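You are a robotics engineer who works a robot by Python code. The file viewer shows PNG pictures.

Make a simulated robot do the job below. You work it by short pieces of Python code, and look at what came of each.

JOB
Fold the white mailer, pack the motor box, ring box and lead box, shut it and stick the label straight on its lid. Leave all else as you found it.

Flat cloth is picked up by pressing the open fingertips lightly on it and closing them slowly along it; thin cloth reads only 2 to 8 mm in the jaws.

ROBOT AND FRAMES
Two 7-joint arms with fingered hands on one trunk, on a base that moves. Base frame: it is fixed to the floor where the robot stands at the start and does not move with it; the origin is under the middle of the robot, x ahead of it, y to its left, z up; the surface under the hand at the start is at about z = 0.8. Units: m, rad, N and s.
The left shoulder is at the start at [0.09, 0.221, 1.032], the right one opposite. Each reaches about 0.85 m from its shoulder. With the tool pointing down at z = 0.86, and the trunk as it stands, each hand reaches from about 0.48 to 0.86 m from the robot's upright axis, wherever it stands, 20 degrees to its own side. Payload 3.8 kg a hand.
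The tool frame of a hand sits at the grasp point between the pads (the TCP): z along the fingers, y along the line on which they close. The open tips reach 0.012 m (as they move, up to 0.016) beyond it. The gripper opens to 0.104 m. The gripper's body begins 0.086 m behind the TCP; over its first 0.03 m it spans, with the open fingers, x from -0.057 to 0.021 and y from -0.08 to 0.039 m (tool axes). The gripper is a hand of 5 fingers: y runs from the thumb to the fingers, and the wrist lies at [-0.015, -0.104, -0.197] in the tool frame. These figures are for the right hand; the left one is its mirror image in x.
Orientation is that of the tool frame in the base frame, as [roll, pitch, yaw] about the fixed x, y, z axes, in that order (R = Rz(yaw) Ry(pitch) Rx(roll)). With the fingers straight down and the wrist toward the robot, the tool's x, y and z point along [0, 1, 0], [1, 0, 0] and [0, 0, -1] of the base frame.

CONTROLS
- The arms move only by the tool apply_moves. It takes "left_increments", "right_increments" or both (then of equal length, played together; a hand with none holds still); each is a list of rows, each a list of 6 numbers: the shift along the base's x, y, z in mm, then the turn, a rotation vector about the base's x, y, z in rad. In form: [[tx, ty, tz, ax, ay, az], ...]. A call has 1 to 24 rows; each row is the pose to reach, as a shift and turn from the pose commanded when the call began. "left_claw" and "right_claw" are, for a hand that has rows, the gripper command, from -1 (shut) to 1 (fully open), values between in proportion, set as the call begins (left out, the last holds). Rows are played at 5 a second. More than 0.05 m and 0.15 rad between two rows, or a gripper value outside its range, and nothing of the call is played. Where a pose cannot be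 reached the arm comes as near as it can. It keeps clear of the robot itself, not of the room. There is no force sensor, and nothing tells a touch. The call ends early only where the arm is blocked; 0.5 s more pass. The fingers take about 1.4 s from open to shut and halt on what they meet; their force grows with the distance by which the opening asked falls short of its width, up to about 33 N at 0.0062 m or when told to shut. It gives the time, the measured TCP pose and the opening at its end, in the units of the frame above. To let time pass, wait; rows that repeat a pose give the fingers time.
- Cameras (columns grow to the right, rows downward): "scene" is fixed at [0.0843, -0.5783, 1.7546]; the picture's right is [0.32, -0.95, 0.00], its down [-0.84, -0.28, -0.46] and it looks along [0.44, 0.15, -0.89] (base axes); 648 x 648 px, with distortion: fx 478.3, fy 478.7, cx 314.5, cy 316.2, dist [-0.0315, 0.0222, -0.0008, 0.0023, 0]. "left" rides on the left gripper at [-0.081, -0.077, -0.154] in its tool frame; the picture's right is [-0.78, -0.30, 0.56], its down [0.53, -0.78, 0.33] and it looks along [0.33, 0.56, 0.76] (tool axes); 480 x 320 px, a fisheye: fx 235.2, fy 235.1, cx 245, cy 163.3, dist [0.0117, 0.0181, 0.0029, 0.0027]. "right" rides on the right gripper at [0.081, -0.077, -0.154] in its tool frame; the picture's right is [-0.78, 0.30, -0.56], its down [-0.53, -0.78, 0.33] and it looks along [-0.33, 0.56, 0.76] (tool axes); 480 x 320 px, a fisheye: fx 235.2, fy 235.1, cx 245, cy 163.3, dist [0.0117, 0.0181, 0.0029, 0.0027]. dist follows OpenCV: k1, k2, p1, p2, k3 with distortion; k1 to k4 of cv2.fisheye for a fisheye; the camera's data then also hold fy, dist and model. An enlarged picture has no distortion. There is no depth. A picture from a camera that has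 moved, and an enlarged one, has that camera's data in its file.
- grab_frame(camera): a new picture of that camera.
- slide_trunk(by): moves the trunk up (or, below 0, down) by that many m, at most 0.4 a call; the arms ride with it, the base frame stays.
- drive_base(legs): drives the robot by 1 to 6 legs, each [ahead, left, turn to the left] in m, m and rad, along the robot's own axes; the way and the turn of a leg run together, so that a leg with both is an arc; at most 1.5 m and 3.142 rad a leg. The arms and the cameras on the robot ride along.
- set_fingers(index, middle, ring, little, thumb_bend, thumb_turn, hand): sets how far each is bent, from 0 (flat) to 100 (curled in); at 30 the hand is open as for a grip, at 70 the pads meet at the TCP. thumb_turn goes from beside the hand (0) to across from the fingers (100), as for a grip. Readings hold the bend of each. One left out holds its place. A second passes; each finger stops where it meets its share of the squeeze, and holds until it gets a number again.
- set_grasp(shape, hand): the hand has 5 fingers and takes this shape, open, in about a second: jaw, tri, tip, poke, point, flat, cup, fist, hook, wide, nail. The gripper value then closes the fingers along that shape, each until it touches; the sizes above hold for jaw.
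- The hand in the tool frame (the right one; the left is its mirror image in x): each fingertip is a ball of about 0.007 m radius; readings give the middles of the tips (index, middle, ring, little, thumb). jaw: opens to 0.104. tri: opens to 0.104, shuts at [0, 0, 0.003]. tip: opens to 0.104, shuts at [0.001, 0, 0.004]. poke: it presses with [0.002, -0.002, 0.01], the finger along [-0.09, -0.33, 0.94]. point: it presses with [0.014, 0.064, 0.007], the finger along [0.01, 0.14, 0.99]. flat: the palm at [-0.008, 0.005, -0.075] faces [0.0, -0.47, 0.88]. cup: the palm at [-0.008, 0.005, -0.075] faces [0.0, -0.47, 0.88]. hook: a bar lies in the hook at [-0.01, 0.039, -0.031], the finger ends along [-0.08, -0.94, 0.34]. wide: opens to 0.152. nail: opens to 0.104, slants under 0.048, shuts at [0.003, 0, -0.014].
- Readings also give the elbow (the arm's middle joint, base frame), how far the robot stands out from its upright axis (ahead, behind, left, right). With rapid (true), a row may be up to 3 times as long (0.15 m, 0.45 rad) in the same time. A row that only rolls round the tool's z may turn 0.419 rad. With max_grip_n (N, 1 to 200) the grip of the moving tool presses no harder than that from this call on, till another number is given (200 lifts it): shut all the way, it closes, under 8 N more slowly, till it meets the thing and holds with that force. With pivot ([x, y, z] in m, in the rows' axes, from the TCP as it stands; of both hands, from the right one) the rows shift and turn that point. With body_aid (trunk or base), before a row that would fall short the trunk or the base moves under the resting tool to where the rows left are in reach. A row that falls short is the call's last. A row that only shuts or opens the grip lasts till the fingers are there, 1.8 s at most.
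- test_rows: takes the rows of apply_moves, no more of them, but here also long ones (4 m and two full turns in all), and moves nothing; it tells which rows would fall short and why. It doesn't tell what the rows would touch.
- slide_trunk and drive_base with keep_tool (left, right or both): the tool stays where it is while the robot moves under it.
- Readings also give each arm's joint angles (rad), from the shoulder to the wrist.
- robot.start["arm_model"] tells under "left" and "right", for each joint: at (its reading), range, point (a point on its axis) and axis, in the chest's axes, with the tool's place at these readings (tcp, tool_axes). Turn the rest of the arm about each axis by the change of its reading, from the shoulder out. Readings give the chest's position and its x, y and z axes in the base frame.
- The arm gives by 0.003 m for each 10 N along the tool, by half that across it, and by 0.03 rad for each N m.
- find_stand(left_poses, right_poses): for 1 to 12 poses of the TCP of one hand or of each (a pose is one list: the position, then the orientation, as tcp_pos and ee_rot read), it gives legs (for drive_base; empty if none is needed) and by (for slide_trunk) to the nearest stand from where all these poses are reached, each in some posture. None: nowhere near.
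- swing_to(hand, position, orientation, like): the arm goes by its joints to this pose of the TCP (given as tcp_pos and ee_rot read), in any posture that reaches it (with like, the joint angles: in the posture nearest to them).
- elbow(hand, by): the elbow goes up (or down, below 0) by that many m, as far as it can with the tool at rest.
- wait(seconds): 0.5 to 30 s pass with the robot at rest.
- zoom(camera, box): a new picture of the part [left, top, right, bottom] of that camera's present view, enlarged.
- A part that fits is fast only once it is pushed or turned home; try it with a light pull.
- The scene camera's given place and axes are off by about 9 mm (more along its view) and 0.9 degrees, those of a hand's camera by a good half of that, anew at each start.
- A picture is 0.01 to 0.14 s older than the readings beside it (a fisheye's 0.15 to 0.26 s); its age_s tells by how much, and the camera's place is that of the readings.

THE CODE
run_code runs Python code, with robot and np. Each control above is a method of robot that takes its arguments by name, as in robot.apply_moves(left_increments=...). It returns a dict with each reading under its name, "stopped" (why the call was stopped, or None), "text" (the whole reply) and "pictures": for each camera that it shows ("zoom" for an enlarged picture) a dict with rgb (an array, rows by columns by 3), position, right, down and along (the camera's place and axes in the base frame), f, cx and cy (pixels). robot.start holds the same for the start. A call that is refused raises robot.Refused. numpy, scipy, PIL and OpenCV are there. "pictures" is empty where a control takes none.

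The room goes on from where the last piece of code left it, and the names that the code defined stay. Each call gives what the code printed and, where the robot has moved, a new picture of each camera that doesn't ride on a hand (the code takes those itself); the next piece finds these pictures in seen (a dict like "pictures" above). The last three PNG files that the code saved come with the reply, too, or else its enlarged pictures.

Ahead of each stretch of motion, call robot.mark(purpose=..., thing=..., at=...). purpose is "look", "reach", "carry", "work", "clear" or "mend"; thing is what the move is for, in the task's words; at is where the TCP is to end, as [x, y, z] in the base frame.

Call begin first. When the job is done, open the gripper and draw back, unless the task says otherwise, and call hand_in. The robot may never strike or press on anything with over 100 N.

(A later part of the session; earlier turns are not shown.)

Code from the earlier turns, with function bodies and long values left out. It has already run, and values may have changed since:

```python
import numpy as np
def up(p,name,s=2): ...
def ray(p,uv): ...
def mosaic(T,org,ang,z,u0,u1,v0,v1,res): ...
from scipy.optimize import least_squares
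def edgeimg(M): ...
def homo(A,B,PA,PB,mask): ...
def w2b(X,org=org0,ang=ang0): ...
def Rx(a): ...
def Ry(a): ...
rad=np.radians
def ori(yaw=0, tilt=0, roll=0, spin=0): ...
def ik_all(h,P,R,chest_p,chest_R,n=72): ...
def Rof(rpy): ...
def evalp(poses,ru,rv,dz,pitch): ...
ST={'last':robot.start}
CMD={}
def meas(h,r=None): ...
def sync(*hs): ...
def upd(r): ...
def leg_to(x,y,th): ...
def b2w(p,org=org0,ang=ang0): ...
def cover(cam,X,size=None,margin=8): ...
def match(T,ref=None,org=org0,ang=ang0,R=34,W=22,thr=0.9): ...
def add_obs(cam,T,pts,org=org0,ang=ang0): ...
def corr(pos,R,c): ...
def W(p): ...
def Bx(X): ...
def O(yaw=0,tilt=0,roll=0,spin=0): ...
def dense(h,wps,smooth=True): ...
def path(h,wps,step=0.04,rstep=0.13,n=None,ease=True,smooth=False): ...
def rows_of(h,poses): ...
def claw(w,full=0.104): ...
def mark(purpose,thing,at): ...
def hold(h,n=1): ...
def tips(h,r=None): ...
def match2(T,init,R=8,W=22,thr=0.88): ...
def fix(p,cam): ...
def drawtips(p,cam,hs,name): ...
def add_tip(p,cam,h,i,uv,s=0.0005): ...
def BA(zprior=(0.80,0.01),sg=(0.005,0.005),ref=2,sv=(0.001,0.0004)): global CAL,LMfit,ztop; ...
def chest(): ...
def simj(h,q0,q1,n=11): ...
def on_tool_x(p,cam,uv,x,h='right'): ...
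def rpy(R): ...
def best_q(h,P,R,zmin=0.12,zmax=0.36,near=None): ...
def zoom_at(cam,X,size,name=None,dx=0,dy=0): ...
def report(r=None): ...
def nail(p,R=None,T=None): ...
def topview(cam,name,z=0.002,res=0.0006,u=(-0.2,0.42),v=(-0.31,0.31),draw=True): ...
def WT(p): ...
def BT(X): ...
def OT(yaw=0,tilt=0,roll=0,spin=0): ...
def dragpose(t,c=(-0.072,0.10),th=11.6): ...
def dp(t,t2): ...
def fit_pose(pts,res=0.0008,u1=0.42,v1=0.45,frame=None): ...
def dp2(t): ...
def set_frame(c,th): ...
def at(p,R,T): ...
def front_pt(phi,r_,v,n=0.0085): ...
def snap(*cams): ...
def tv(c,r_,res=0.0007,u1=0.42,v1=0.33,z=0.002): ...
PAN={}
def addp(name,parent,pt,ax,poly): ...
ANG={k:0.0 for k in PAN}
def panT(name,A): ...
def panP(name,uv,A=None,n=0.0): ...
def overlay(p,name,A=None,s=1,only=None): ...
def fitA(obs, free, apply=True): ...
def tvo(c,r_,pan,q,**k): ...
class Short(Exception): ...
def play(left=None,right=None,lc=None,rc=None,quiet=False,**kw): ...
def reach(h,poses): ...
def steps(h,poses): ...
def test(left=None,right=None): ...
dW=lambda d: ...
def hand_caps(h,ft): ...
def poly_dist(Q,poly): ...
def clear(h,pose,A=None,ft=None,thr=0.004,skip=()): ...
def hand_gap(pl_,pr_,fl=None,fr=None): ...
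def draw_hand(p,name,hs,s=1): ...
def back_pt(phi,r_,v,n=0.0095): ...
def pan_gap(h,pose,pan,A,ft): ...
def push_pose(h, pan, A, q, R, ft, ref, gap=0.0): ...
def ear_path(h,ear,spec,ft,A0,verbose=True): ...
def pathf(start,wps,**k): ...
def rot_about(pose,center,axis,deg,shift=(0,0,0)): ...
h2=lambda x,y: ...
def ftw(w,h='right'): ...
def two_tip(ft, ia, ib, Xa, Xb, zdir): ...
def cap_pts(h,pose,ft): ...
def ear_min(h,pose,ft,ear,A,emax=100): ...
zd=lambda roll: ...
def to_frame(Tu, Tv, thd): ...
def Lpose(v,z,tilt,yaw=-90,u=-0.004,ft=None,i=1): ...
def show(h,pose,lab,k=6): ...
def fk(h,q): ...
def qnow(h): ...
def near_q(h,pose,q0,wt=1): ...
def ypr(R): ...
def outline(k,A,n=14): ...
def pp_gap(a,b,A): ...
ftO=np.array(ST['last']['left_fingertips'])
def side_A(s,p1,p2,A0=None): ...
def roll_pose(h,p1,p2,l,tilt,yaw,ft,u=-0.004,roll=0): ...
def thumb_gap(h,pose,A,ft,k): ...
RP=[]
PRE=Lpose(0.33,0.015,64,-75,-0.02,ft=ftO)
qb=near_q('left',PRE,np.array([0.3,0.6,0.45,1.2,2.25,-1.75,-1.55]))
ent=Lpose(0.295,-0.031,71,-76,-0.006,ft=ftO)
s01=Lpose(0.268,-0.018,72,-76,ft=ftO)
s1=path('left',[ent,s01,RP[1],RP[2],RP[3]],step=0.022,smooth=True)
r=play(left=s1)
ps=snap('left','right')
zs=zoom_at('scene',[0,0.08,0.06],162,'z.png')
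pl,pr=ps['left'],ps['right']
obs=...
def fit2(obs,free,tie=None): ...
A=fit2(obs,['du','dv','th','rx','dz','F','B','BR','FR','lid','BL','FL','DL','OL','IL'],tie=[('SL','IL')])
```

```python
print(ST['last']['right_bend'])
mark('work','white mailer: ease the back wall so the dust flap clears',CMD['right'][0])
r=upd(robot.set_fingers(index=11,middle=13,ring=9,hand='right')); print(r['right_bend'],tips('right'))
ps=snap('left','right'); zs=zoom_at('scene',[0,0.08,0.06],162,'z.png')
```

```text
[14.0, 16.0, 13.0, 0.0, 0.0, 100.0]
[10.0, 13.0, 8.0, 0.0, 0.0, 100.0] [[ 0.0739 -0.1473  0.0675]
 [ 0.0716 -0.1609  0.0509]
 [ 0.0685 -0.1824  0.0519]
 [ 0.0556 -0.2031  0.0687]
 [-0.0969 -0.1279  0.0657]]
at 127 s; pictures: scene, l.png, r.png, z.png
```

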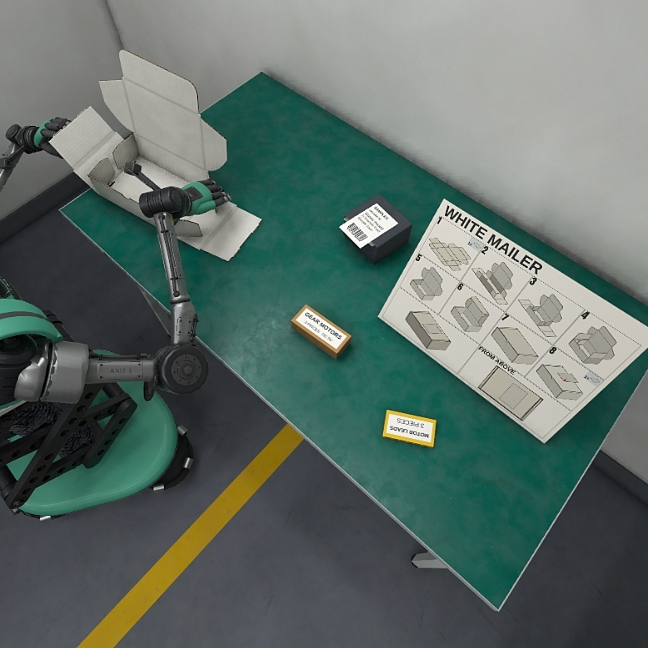

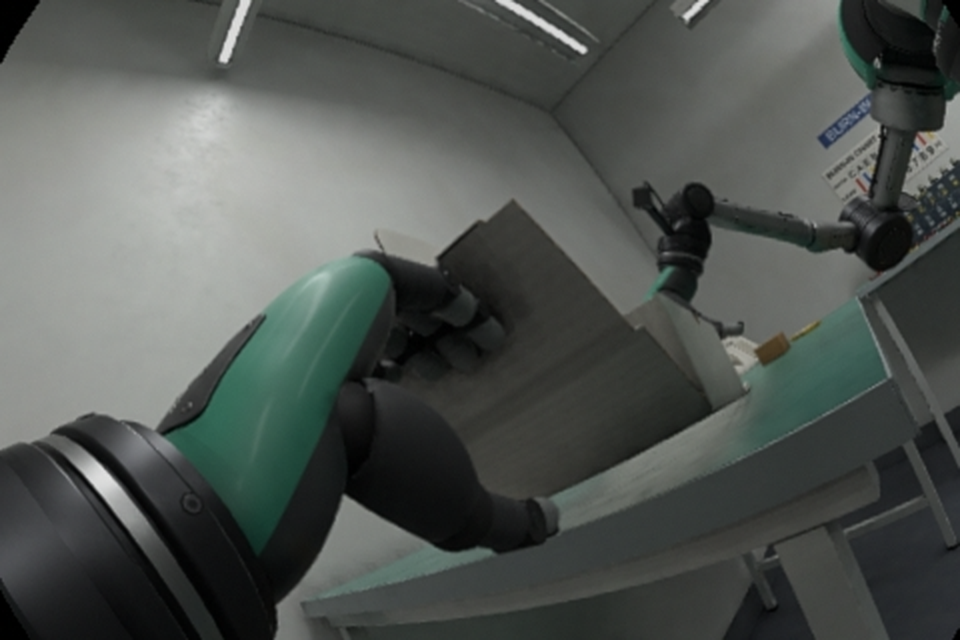

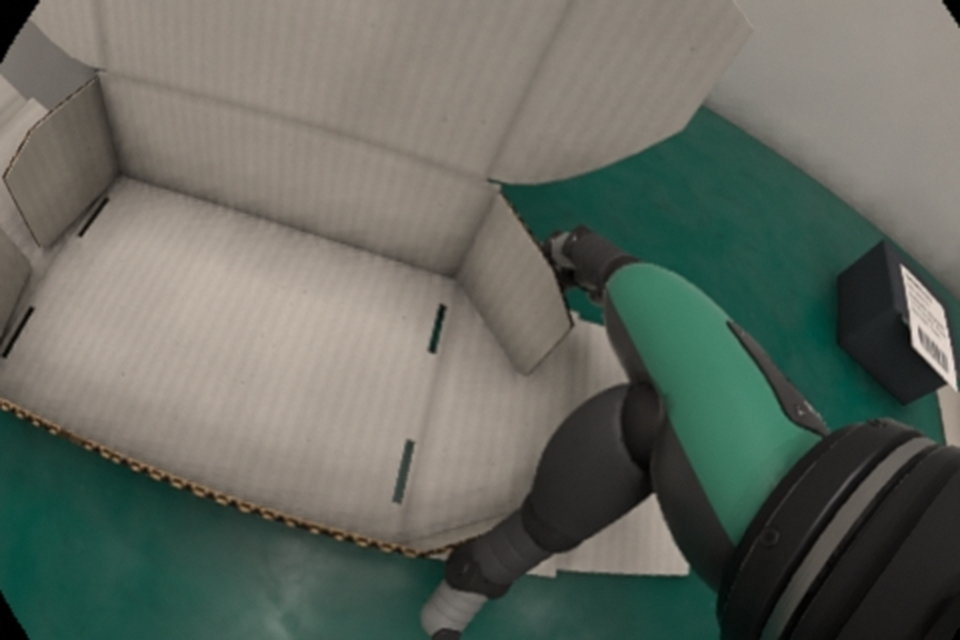

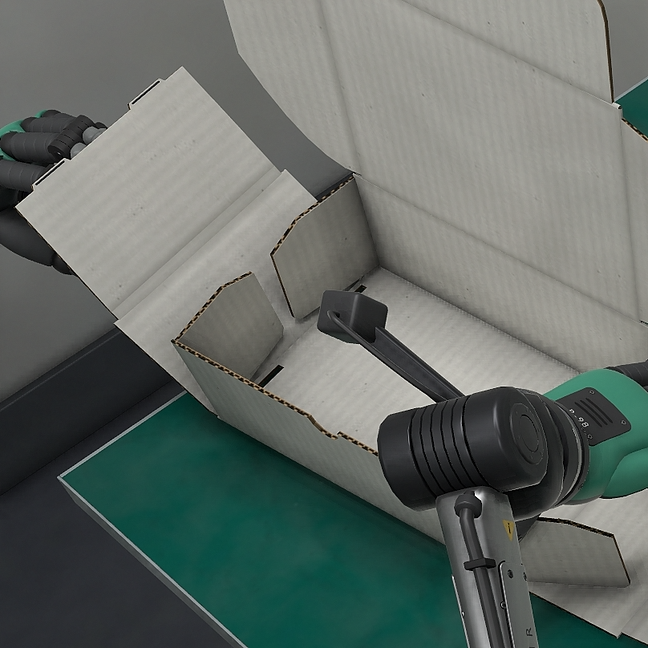

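```python
pl,pr=ps['left'],ps['right']
obs=[(zs,(355,173),'B',(0.1578,0.119)),(zs,(182,66),'IL',(0.074,0.284)),(zs,(16,206),'IL',(-0.074,0.284)),(zs,(174,342),'F',(-0.1578,0.119)),(zs,(615,535),'FR',(-0.1397,-0.194)),(zs,(253,273),'FL',(-0.1397,0.194)),(zs,(272,255),'BL',(0.1397,0.194)),(zs,(115,324),'OL',(-0.081,0.201)),(zs,(286,170),'OL',(0.081,0.201)),(zs,(218,417),'base',(-0.081,0.12)),
(pr,h2(437,328),'base',(0.042,-0.115)),(pr,h2(403,471),'base',(-0.042,-0.115)),(pr,h2(94,217),'base',(0.042,0.115)),(pr,h2(17,332),'base',(-0.042,0.115)),(pr,h2(499,185),'B',(0.1578,-0.119)),(pr,h2(572,325),'BR',(0.1397,-0.194)),(pr,h2(420,556),'F',(-0.1578,-0.119)),(pr,h2(98,71),'B',(0.1578,0.119)),
(pl,h2(513,199),'IL',(-0.074,0.284)),(pl,h2(646,331),'OL',(-0.081,0.201)),(pl,h2(713,409),'base',(-0.081,0.12)),(zs,(620,108),'lid',(0.314,-0.111)),(zs,(239,54),'DL',(0.2265,0.1797)),(pr,h2(752,29),'DR',(0.2825,-0.1797))]
A=fit2(obs,['du','dv','th','rx','dz','F','B','BR','FR','lid','BL','FL','DL','OL','IL'],tie=[('SL','IL')])
A0={k:v for k,v in A.items() if k in PAN}
for q in ((0.2265,0.1797),(0.19,0.157)): print(panP('DL',q,A0))
z1=zoom_at('scene',[0.08,0.19,0.15],108,'z1.png')
overlay(z1,'z2.png',A=A)
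```

```text
{'du': 7.3, 'dv': 9.3, 'th': 0.1, 'rx': 4.5, 'dz': 7.7, 'F': 86.5, 'B': 85.3, 'BR': 48.7, 'FR': 28.8, 'lid': -1.8, 'BL': 85.0, 'FL': 84.6, 'DL': 12.8, 'OL': 37.3, 'IL': 8.8} res mm [1.5 1.1 0.8 2.3 1.8 0.9 0.1 2.3 2.5 1.5 0.8 1.2 1.8 3.  2.2 0.1 3.5 2.2 1.4 1.9 3.5 0.2 0.6 0.8]
[0.079  0.178  0.1485]
[0.0798 0.1558 0.1117]
at 127 s; pictures: z1.png, z2.png
```

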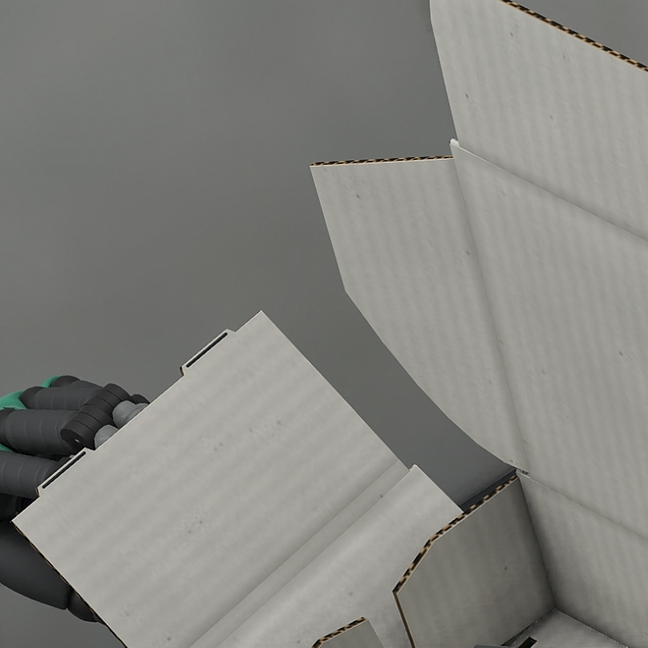

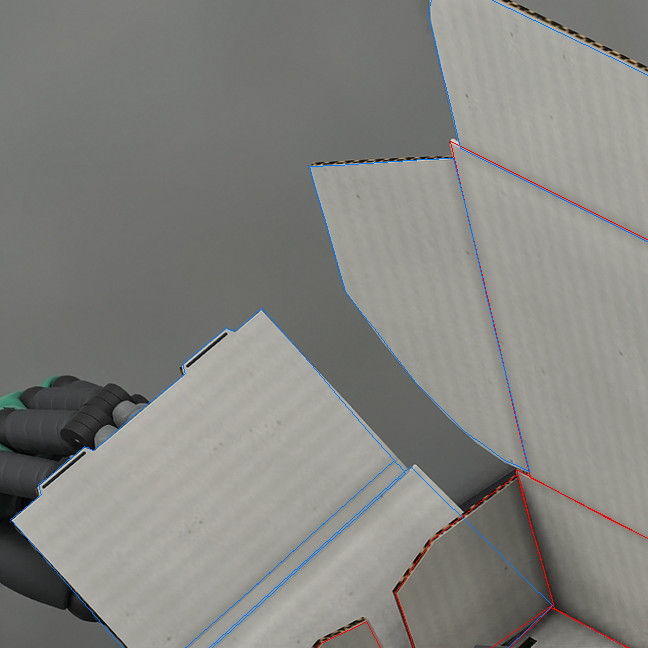

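```python
for k in ('F','B','BR','FR','lid','BL','FL','DL'): ANG[k]=float(A[k])
set_frame((0.007,0.006),0)
ftO=np.array(ST['last']['left_fingertips'])
Xc,rr,nm=cap_pts('left',meas('left'),ftO); Acur=dict(A,du=0.3,dv=3.3); R,t=panT('IL',Acur); Q=(Xc-t)@R; d=poly_dist(Q,PAN['IL'][3])-rr-0.0013; i=np.argmin(d); print(nm[i],d[i],Q[i][1]-0.207)
w5=0.056; ft5=ftO.copy(); ft5[:4,1]-=(0.071-w5)/2; ft5[4,1]+=(0.071-w5)/2
from scipy.optimize import brentq
def tg(h,pose,A,ft):
    s='L' if h=='left' else 'R'
    Xc,rr,nm=cap_pts(h,pose,ft); sel=np.array([n=='t3' for n in nm]); R,t=panT('O'+s,A); Q=(Xc[sel]-t)@R; return (0.001-Q[:,2]-rr[sel]-0.0013).min()
RP=[]
for p1,p2,l,gap,yaw in ((47,30,0.048,None,-84),(52,47,0.048,None,-86),(56,65,0.049,0.004,-88),(63,78,0.049,0.0,-90),(76,84,0.049,0.0,-90),(88,88,0.049,0.0,-90)):
    if gap is None: tilt=74
    else: tilt=brentq(lambda t:tg('left',*roll_pose('left',p1,p2,l,t,yaw,ft5,u=-0.006)[:2],ft5)-gap,10,110)
    pose,A_,info=roll_pose('left',p1,p2,l,tilt,yaw,ft5,u=-0.006); RP.append(pose); T=Bx(ft5@pose[1].T+pose[0])
    print(p1,p2,'tilt %.0f'%tilt,info,'tip',np.round(T[1,1:],3),'thumb',np.round(T[4,1:],3),thumb_gap('left',pose,A_,ft5,'OL'),'|',clear('left',pose,dict(A_,FL=90,BL=90),ft5,0.012,skip=('IL','OL')))
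print(tips('left'))
```

```text
frame in T [0.0045 0.1332 0.0007] 14.596405477193988
m2 -0.003889153195211237 0.058574331881132674
47 30 tilt 74 i3 l=0.048 tip [0.198 0.11 ] thumb [0.218 0.043] OL:t3 +37 s=0.097 | 
52 47 tilt 74 m3 l=0.048 tip [0.173 0.119] thumb [0.194 0.052] OL:t3 +17 s=0.085 | 
Traceback (most recent call last):
  File "code137", line 14, in <module>
    else: tilt=brentq(lambda t:tg('left',*roll_pose('left',p1,p2,l,t,yaw,ft5,u=-0.006)[:2],ft5)-gap,10,110)
               ~~~~~~^^^^^^^^^^^^^^^^^^^^^^^^^^^^^^^^^^^^^^^^^^^^^^^^^^^^^^^^^^^^^^^^^^^^^^^^^^^^^^^^^^^^^^
ValueError: f(a) and f(b) must have different signs
at 127 s; pictures: none, as the robot has not moved
```

```python
RP=[]
for p1,p2,l,tilt,yaw in ((47,30,0.050,74,-84),(52,47,0.050,75,-86),(56,65,0.050,76,-88),(63,78,0.050,72,-90),(76,84,0.050,59,-90),(88,88,0.050,44,-90)):
    pose,A_,info=roll_pose('left',p1,p2,l,tilt,yaw,ftO,u=-0.006); RP.append(pose); T=Bx(ftO@pose[1].T+pose[0])
    print(p1,p2,'tilt %.0f'%tilt,info,'tip',np.round(T[1,1:],3),'thumb',np.round(T[4,1:],3),thumb_gap('left',pose,A_,ftO,'OL'),'|',clear('left',pose,dict(A_,FL=90,BL=90),ftO,0.012,skip=('IL','OL')))
s2=path('left',RP[:3],step=0.015,smooth=True); test(left=s2); test(left=path('left',RP,step=0.02,smooth=True))
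```

```text
47 30 tilt 74 i3 l=0.050 tip [0.198 0.112] thumb [0.223 0.031] OL:t3 +46 s=0.091 | 
52 47 tilt 75 m3 l=0.050 tip [0.172 0.121] thumb [0.196 0.039] OL:t3 +26 s=0.076 | 
56 65 tilt 76 m3 l=0.050 tip [0.147 0.121] thumb [0.17  0.039] OL:t3 +10 s=0.059 | 
63 78 tilt 72 m3 l=0.050 tip [0.122 0.116] thumb [0.151 0.036] OL:t3 +2 s=0.045 | 
76 84 tilt 59 m3 l=0.050 tip [0.093 0.109] thumb [0.139 0.038] OL:t3 -0 s=0.040 | FL:t3+11
88 88 tilt 44 m3 l=0.050 tip [0.07  0.098] thumb [0.133 0.04 ] OL:t3 +1 s=0.040 | FL:t3+5
left d 0.491..0.497 step 0.013 0.024 every row is in reach
left d 0.444..0.498 step 0.019 0.116 every row is in reach
at 127 s; pictures: scene
```

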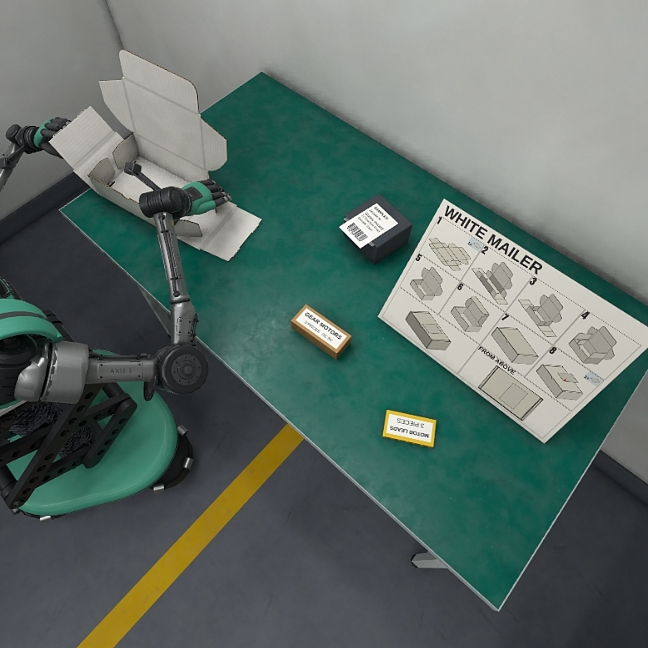

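```python
lo=lambda q,dz:(q[0]+[0,0,dz],q[1])
s2=path('left',[lo(RP[0],-0.004),lo(RP[1],-0.005),lo(RP[2],-0.004)],step=0.016,smooth=True)
mark('work','white mailer: roll the left side over',s2[-1][0])
r=play(left=s2)
print(tips('left'),tips('right'))
ps=snap('left','right'); zs=zoom_at('scene',[0,0.04,0.06],162,'z.png')
```

```text
left tcp [-0.0176  0.1614  0.0782] err mm [ 0.9 -0.9  1.7] rot [ 0.001  0.006 -0.002] w 0.0719 q [ 0.41  0.43  0.35  1.51  2.34 -1.55 -1.35] elb [-0.33  0.34 -0.02]
right tcp [-0.0197 -0.1416  0.0511] err mm [-0.  -0.1  0.4] rot [-0.002 -0.002 -0.001] w 0.1528 q [ 1.12  0.53 -0.75  1.93  0.76 -1.45  0.96] elb [-0.36 -0.39  0.08]
[[-0.0224  0.1474  0.118 ]
 [-0.0049  0.1465  0.1184]
 [ 0.0109  0.1522  0.1186]
 [ 0.0252  0.1648  0.1237]
 [-0.0177  0.1693  0.0366]] [[ 0.0635 -0.1476  0.0673]
 [ 0.0651 -0.1678  0.0507]
 [ 0.0615 -0.1887  0.0525]
 [ 0.0486 -0.2094  0.0693]
 [-0.1036 -0.1335  0.0662]]
at 130 s; pictures: scene, l.png, r.png, z.png
```

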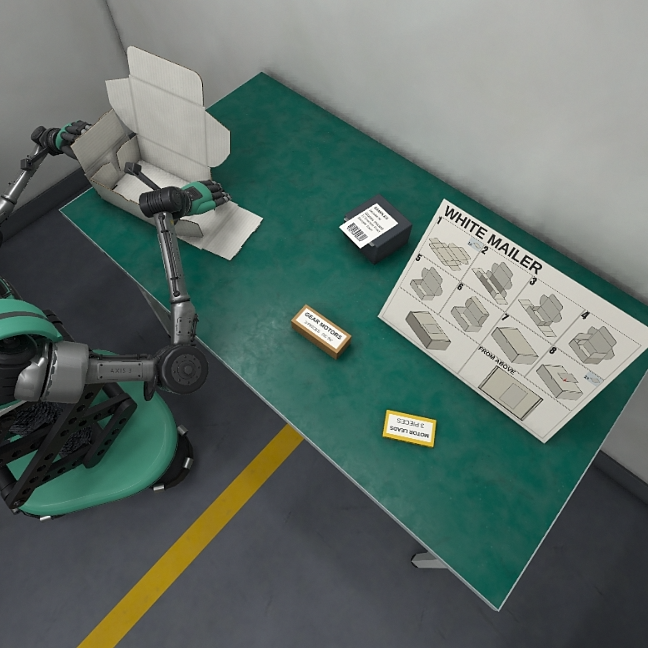

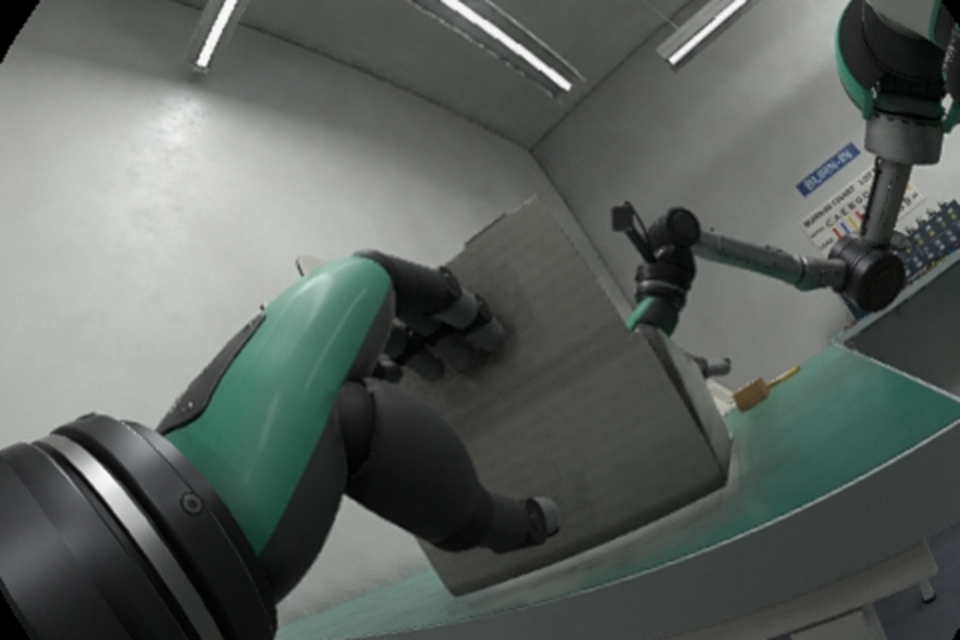

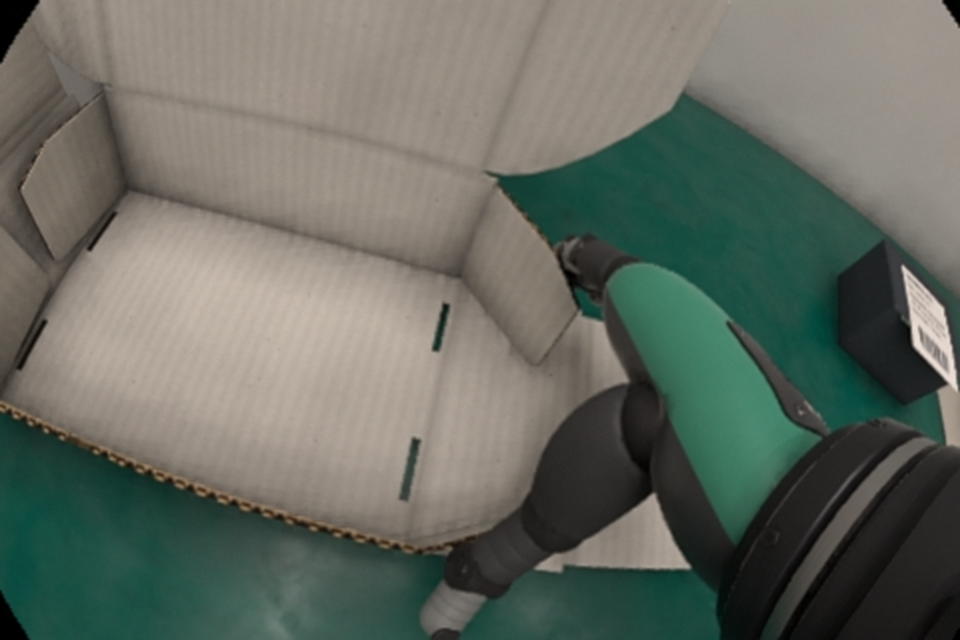

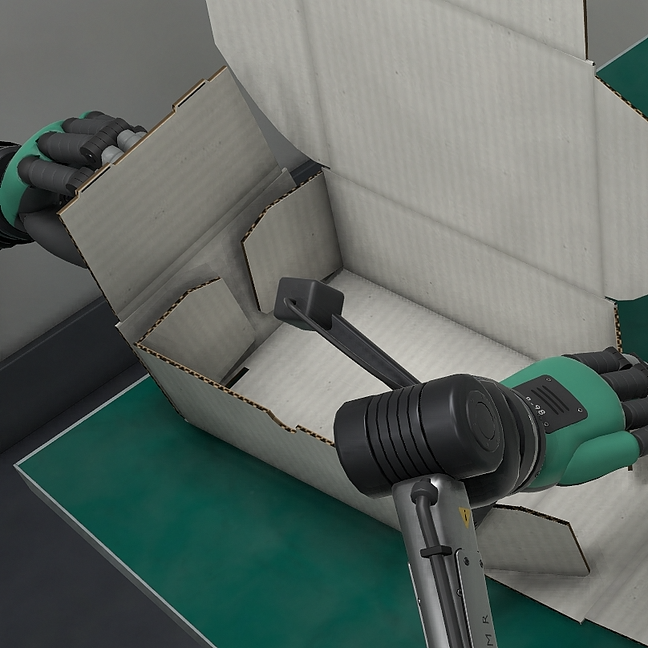

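```python
pl,pr=ps['left'],ps['right']
obs=[(zs,(323,169),'B',(0.1578,0.119)),(zs,(226,65),'IL',(0.074,0.284)),(zs,(59,213),'IL',(-0.074,0.284)),(zs,(136,344),'F',(-0.1578,0.119)),(zs,(569,521),'FR',(-0.1397,-0.194)),(zs,(219,277),'FL',(-0.1397,0.194)),(zs,(241,241),'BL',(0.1397,0.194)),(zs,(115,326),'OL',(-0.081,0.201)),(zs,(287,168),'OL',(0.081,0.201)),(zs,(187,421),'base',(-0.081,0.12)),
(pr,h2(441,327),'base',(0.042,-0.115)),(pr,h2(410,468),'base',(-0.042,-0.115)),(pr,h2(102,231),'base',(0.042,0.115)),(pr,h2(32,344),'base',(-0.042,0.115)),(pr,h2(497,177),'B',(0.1578,-0.119)),(pr,h2(579,312),'BR',(0.1397,-0.194)),(pr,h2(414,552),'F',(-0.1578,-0.119)),(pr,h2(104,89),'B',(0.1578,0.119)),
(pl,h2(536,194),'IL',(-0.074,0.284)),(pl,h2(643,333),'OL',(-0.081,0.201)),(pl,h2(727,484),'base',(-0.081,0.12)),(pl,h2(455,597),'base',(0.081,0.12)),(zs,(595,64),'lid',(0.314,-0.111)),(zs,(215,42),'DL',(0.2265,0.1797)),(pr,h2(672,109),'DR',(0.2265,-0.1797))]
ANG.update(OL=60,SL=20,IL=20)
A=fit2(obs,['du','dv','th','rx','dz','F','B','BR','FR','lid','BL','FL','DL','OL','IL'],tie=[('SL','IL')])
A0={k:v for k,v in A.items() if k in PAN}
for k,q in (('IL',(0.074,0.284)),('DL',(0.2265,0.1797)),('DL',(0.19,0.157)),('BL',(0.1524,0.169)),('FL',(-0.1524,0.169))): print(k,panP(k,q,A0))
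print(panP('base',(0,0.12),A))
z1=zoom_at('scene',[0.06,0.15,0.13],108,'z1.png')
overlay(z1,'z2.png',A=A); z3=zoom_at('right',[0.07,0.14,0.12],100,'z3.png')
```

```text
{'du': 0.3, 'dv': 0.6, 'th': 0.3, 'rx': 1.7, 'dz': 2.1, 'F': 86.4, 'B': 80.5, 'BR': 49.1, 'FR': 27.5, 'lid': -5.2, 'BL': 86.5, 'FL': 87.2, 'DL': 11.8, 'OL': 79.5, 'IL': 3.1} res mm [2.4 0.7 0.8 2.6 0.8 0.5 3.3 0.3 0.2 2.7 1.7 1.2 1.8 1.6 2.6 2.2 4.5 5.5 0.4 2.  1.9 2.7 1.7 0.4 2.7]
IL [0.074  0.142  0.1624]
DL [0.0966 0.1782 0.1478]
DL [0.0918 0.156  0.1113]
BL [0.0422 0.1216 0.0807]
FL [-0.0342  0.121   0.0764]
[-0.0003  0.1205  0.0065]
at 130 s; pictures: z1.png, z2.png, z3.png
```

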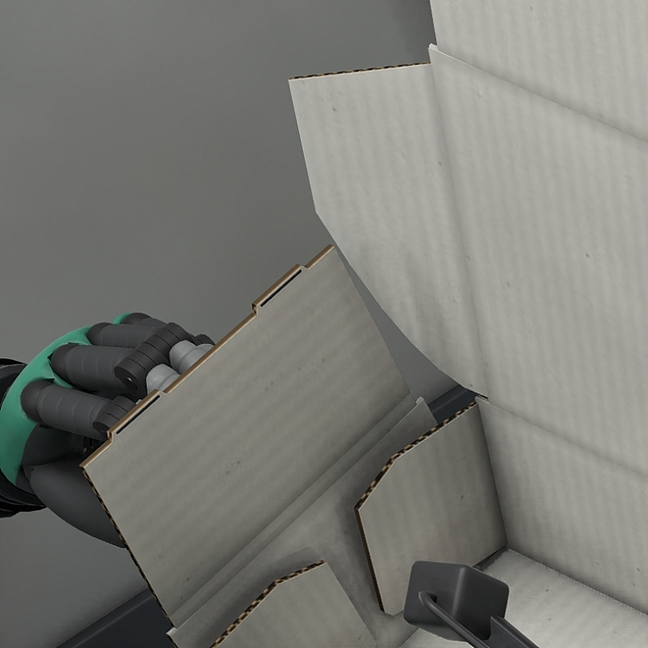

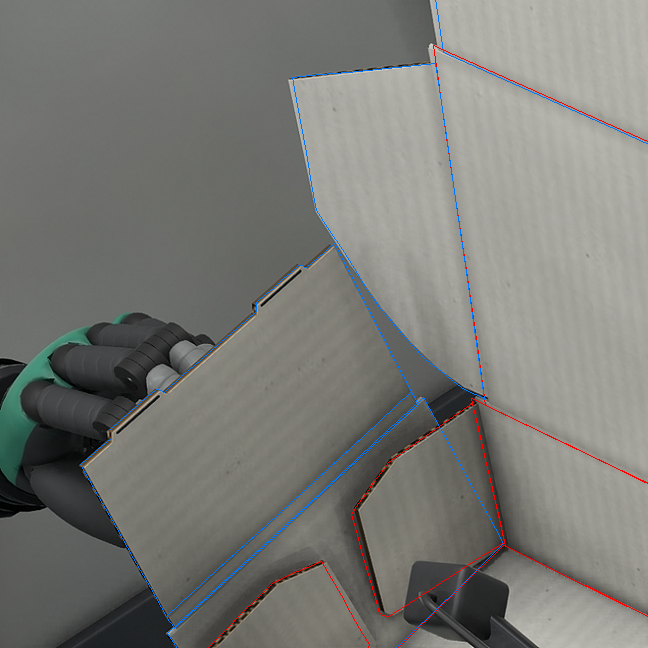

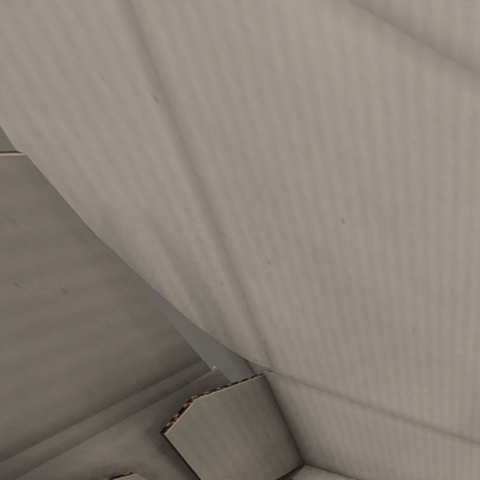

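```python
overlay(z3,'z3.png',A=A,s=2); up(z3,'z4.png')
overlay(pl,'l.png',A=A,s=2)
print(Bx(z3['position']))
```

```text
[-0.0939 -0.1006  0.2348]
at 130 s; pictures: z3.png, z4.png, l.png
```

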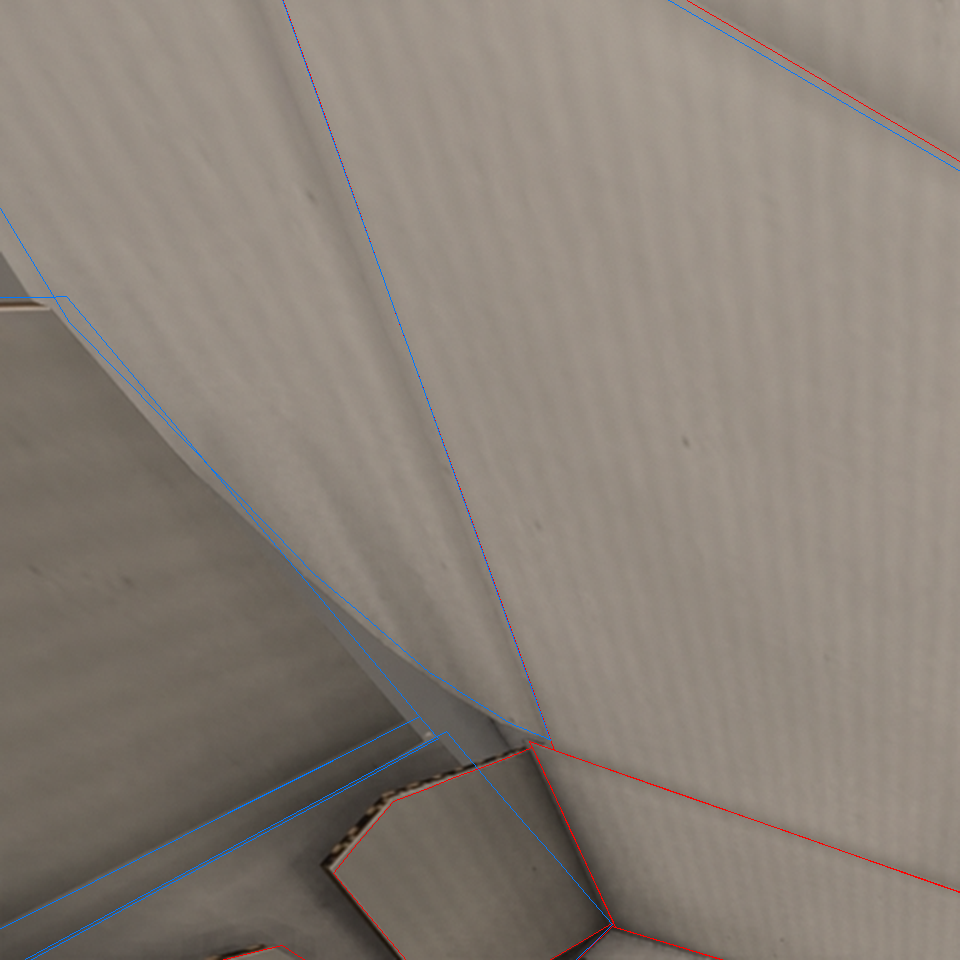

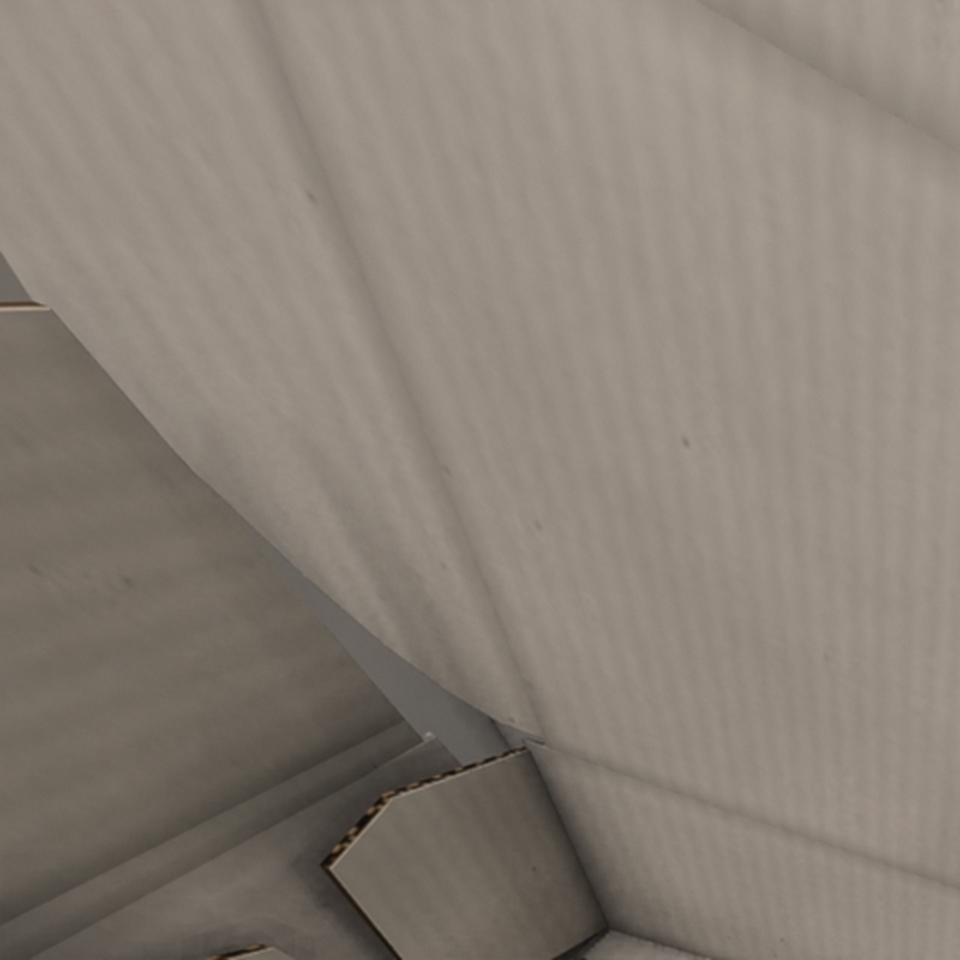

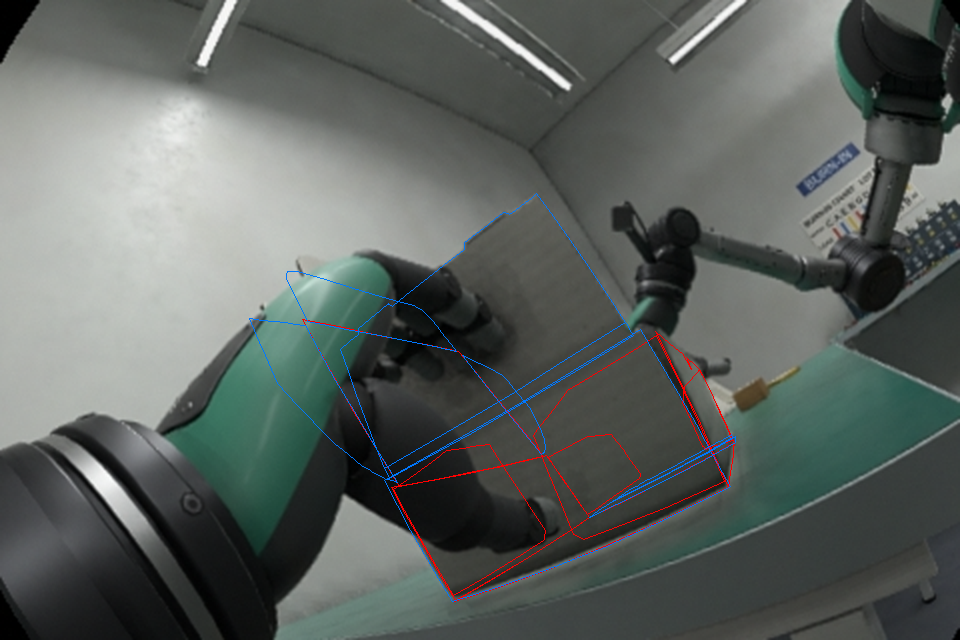

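```python
mark('work','white mailer: back wall upright again',CMD['right'][0])
r=upd(robot.set_fingers(index=24,hand='right')); print(r['right_bend'],tips('right'))
ps=snap('left','right'); zs=zoom_at('scene',[0,0.04,0.06],162,'z.png')
```

```text
[23.0, 13.0, 8.0, 0.0, 0.0, 100.0] [[ 0.0497 -0.1404  0.0562]
 [ 0.0652 -0.1673  0.0502]
 [ 0.0618 -0.1882  0.052 ]
 [ 0.0489 -0.209   0.0688]
 [-0.1038 -0.1328  0.0671]]
at 132 s; pictures: scene, l.png, r.png, z.png
```

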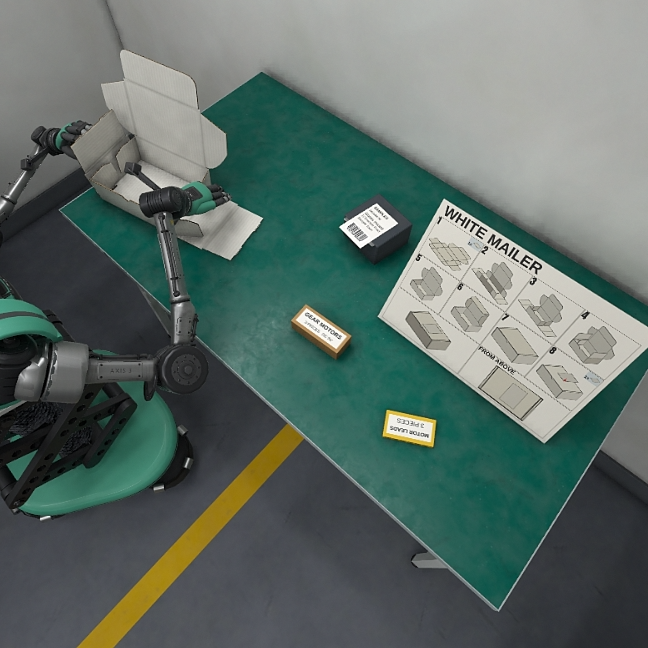

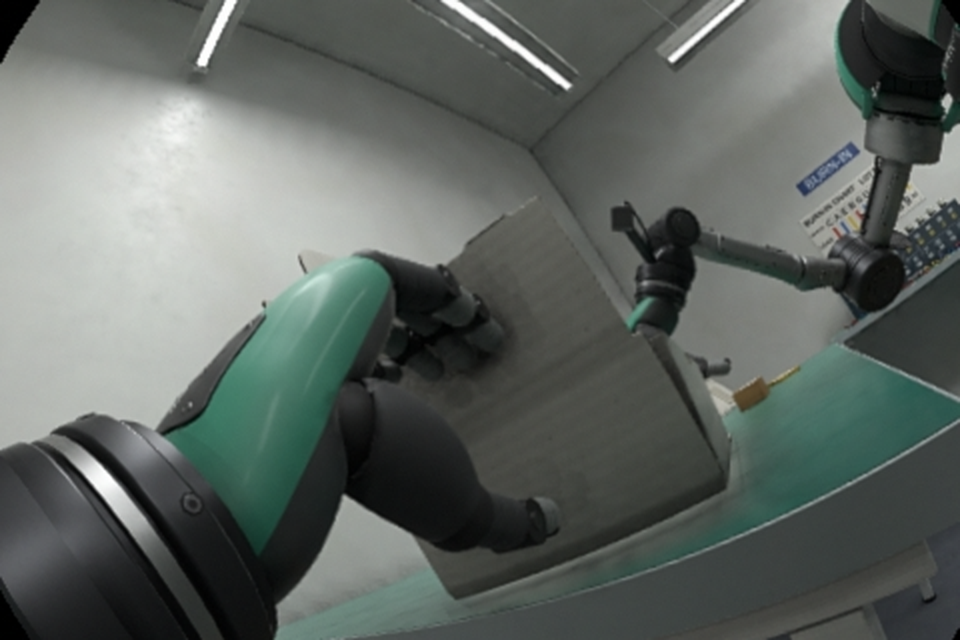

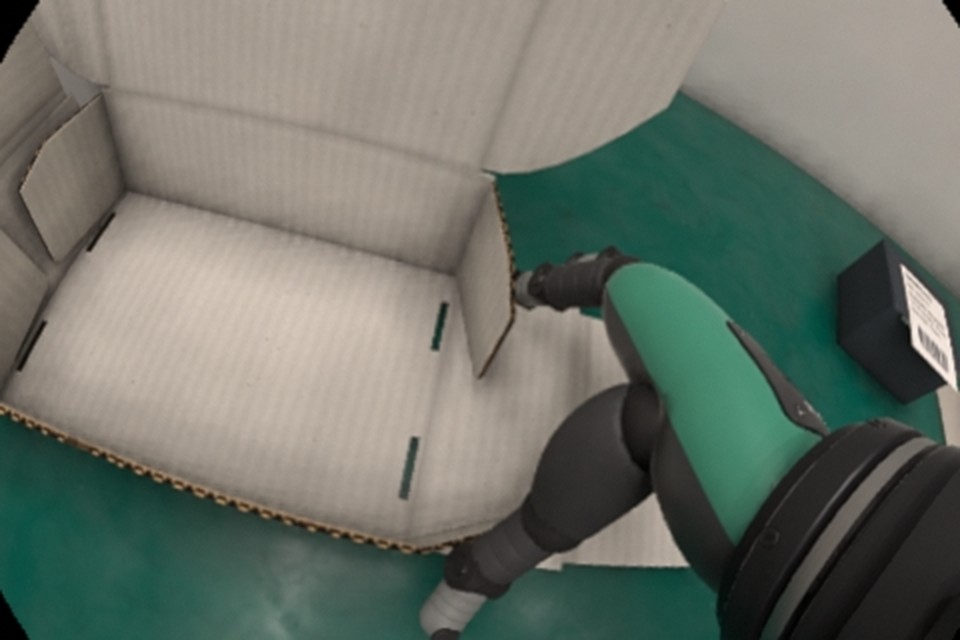

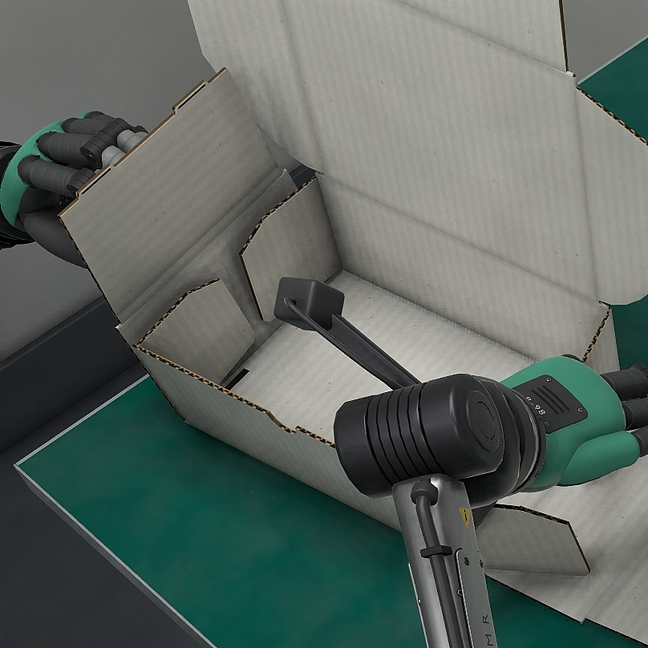

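```python
pl,pr=ps['left'],ps['right']
obs=[(zs,(316,174),'B',(0.1578,0.119)),(zs,(226,68),'IL',(0.074,0.284)),(zs,(60,215),'IL',(-0.074,0.284)),(zs,(137,346),'F',(-0.1578,0.119)),(zs,(569,521),'FR',(-0.1397,-0.194)),(zs,(219,279),'FL',(-0.1397,0.194)),(zs,(239,253),'BL',(0.1397,0.194)),(zs,(116,327),'OL',(-0.081,0.201)),(zs,(287,170),'OL',(0.081,0.201)),(zs,(187,422),'base',(-0.081,0.12)),(zs,(609,306),'B',(0.1578,-0.119)),
(pr,h2(439,326),'base',(0.042,-0.115)),(pr,h2(409,467),'base',(-0.042,-0.115)),(pr,h2(101,232),'base',(0.042,0.115)),(pr,h2(31,345),'base',(-0.042,0.115)),(pr,h2(494,176),'B',(0.1578,-0.119)),(pr,h2(514,320),'BR',(0.1397,-0.194)),(pr,h2(480,377),'BR',(0.083,-0.192)),(pr,h2(414,552),'F',(-0.1578,-0.119)),
(pl,h2(538,195),'IL',(-0.074,0.284)),(pl,h2(643,334),'OL',(-0.081,0.201)),(pl,h2(727,486),'base',(-0.081,0.12)),(pl,h2(456,598),'base',(0.081,0.12)),(zs,(573,76),'lid',(0.314,-0.111)),(zs,(203,52),'DL',(0.2265,0.1797)),(pr,h2(669,106),'DR',(0.2265,-0.1797))]
A=fit2(obs,['du','dv','th','rx','dz','F','B','BR','FR','lid','BL','FL','DL','OL','IL'],tie=[('SL','IL')])
A0={k:v for k,v in A.items() if k in PAN}
for k,q in (('IL',(0.074,0.284)),('DL',(0.2265,0.1797)),('DL',(0.19,0.157)),('BL',(0.1524,0.169)),('FL',(-0.1524,0.169))): print(k,panP(k,q,A0))
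print(panP('base',(0,0.12),A)); print(ear_min('right',meas('right'),ST['last']['right_fingertips'],'BR',A))
```

```text
{'du': 1.0, 'dv': 1.3, 'th': 0.7, 'rx': 1.2, 'dz': 1.8, 'F': 85.8, 'B': 82.6, 'BR': 73.4, 'FR': 25.6, 'lid': -1.7, 'BL': 88.2, 'FL': 88.5, 'DL': 11.3, 'OL': 80.4, 'IL': 2.9} res mm [2.  1.2 0.6 3.6 1.1 0.2 0.1 0.5 0.7 2.5 1.3 1.3 0.7 1.7 2.1 2.2 1.3 0.8 4.3 0.5 1.3 2.5 3.7 0.2 0.3 0.8]
IL [0.074  0.14   0.1627]
DL [0.0875 0.1784 0.1481]
DL [0.0861 0.1561 0.1114]
BL [0.0393 0.1201 0.0793]
FL [-0.035   0.1198  0.0769]
[-0.0005  0.1212  0.0054]
BR e=71 i3 rho 0.045 h 0.052 off -0.007
at 132 s; pictures: none, as the robot has not moved
```

```python
for k in ('F','B','BR','FR','lid','BL','FL','DL'): ANG[k]=float(A[k])
set_frame((0.001,-0.001),rad(0.7))
def ftj(w,h='left'):
    f=ftw(w,h); f[:3,2]+=0.0015*min(1,(0.104-w)/0.03); return f
w5=0.044; ft5=ftj(w5); print(ft5)
RP=[]
for p1,p2,l,tilt,yaw in ((87,15,0.029,78,-89),(90,32,0.029,70,-90),(90,50,0.029,60,-90),(90,68,0.031,48,-90),(90,85,0.035,36,-90)):
    pose,A_,info=roll_pose('left',p1,p2,l,tilt,yaw,ft5,u=-0.005); RP.append(pose); T=Bx(ft5@pose[1].T+pose[0])
    print(p1,p2,'tilt %.0f'%tilt,info,'tip',np.round(T[1,1:],3),'thumb',np.round(T[4,1:],3),thumb_gap('left',pose,A_,ft5,'OL'),'|',clear('left',pose,dict(A_,FL=90,BL=90),ft5,0.012,skip=('IL','OL')),'TCP',np.round(Bx(pose[0]),3))
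print(tips('left'),Bx(CMD['left'][0]))
s3=path('left',RP,step=0.012,rstep=0.11,smooth=True); test(left=s3); print(len(s3))
```

```text
frame in T [0.0057 0.1325 0.0007] 15.296405477193986
[[-0.0058  0.0293  0.0111]
 [ 0.0111  0.0289  0.0119]
 [ 0.0279  0.0297  0.0078]
 [ 0.0418  0.0303 -0.0094]
 [-0.0001 -0.0301  0.0088]]
87 15 tilt 78 m3 l=0.029 tip [0.127 0.117] thumb [0.142 0.06 ] OL:t3 +9 s=0.060 |  TCP [-0.016  0.145  0.091]
90 32 tilt 70 m3 l=0.029 tip [0.111 0.116] thumb [0.134 0.062] OL:t3 +4 s=0.061 | FL:t3+7 TCP [-0.016  0.132  0.093]
90 50 tilt 60 m3 l=0.029 tip [0.102 0.112] thumb [0.134 0.062] OL:t3 +4 s=0.061 | FL:t3+6 TCP [-0.016  0.126  0.093]
90 68 tilt 48 m3 l=0.031 tip [0.092 0.106] thumb [0.134 0.064] OL:t3 +3 s=0.063 | FL:t3+6 SL:t3+12 TCP [-0.016  0.12   0.092]
90 85 tilt 36 m3 l=0.035 tip [0.083 0.097] thumb [0.132 0.065] OL:t3 +2 s=0.064 | FL:t3+4 SL:t3+9 TCP [-0.016  0.113  0.09 ]
[[-0.0217  0.1486  0.118 ]
 [-0.0043  0.1475  0.1183]
 [ 0.0116  0.153   0.1186]
 [ 0.0261  0.1654  0.1238]
 [-0.0167  0.1708  0.0367]] [-0.0174  0.1635  0.0765]
left d 0.434..0.489 step 0.010 0.107 every row is in reach
10
at 132 s; pictures: scene
```

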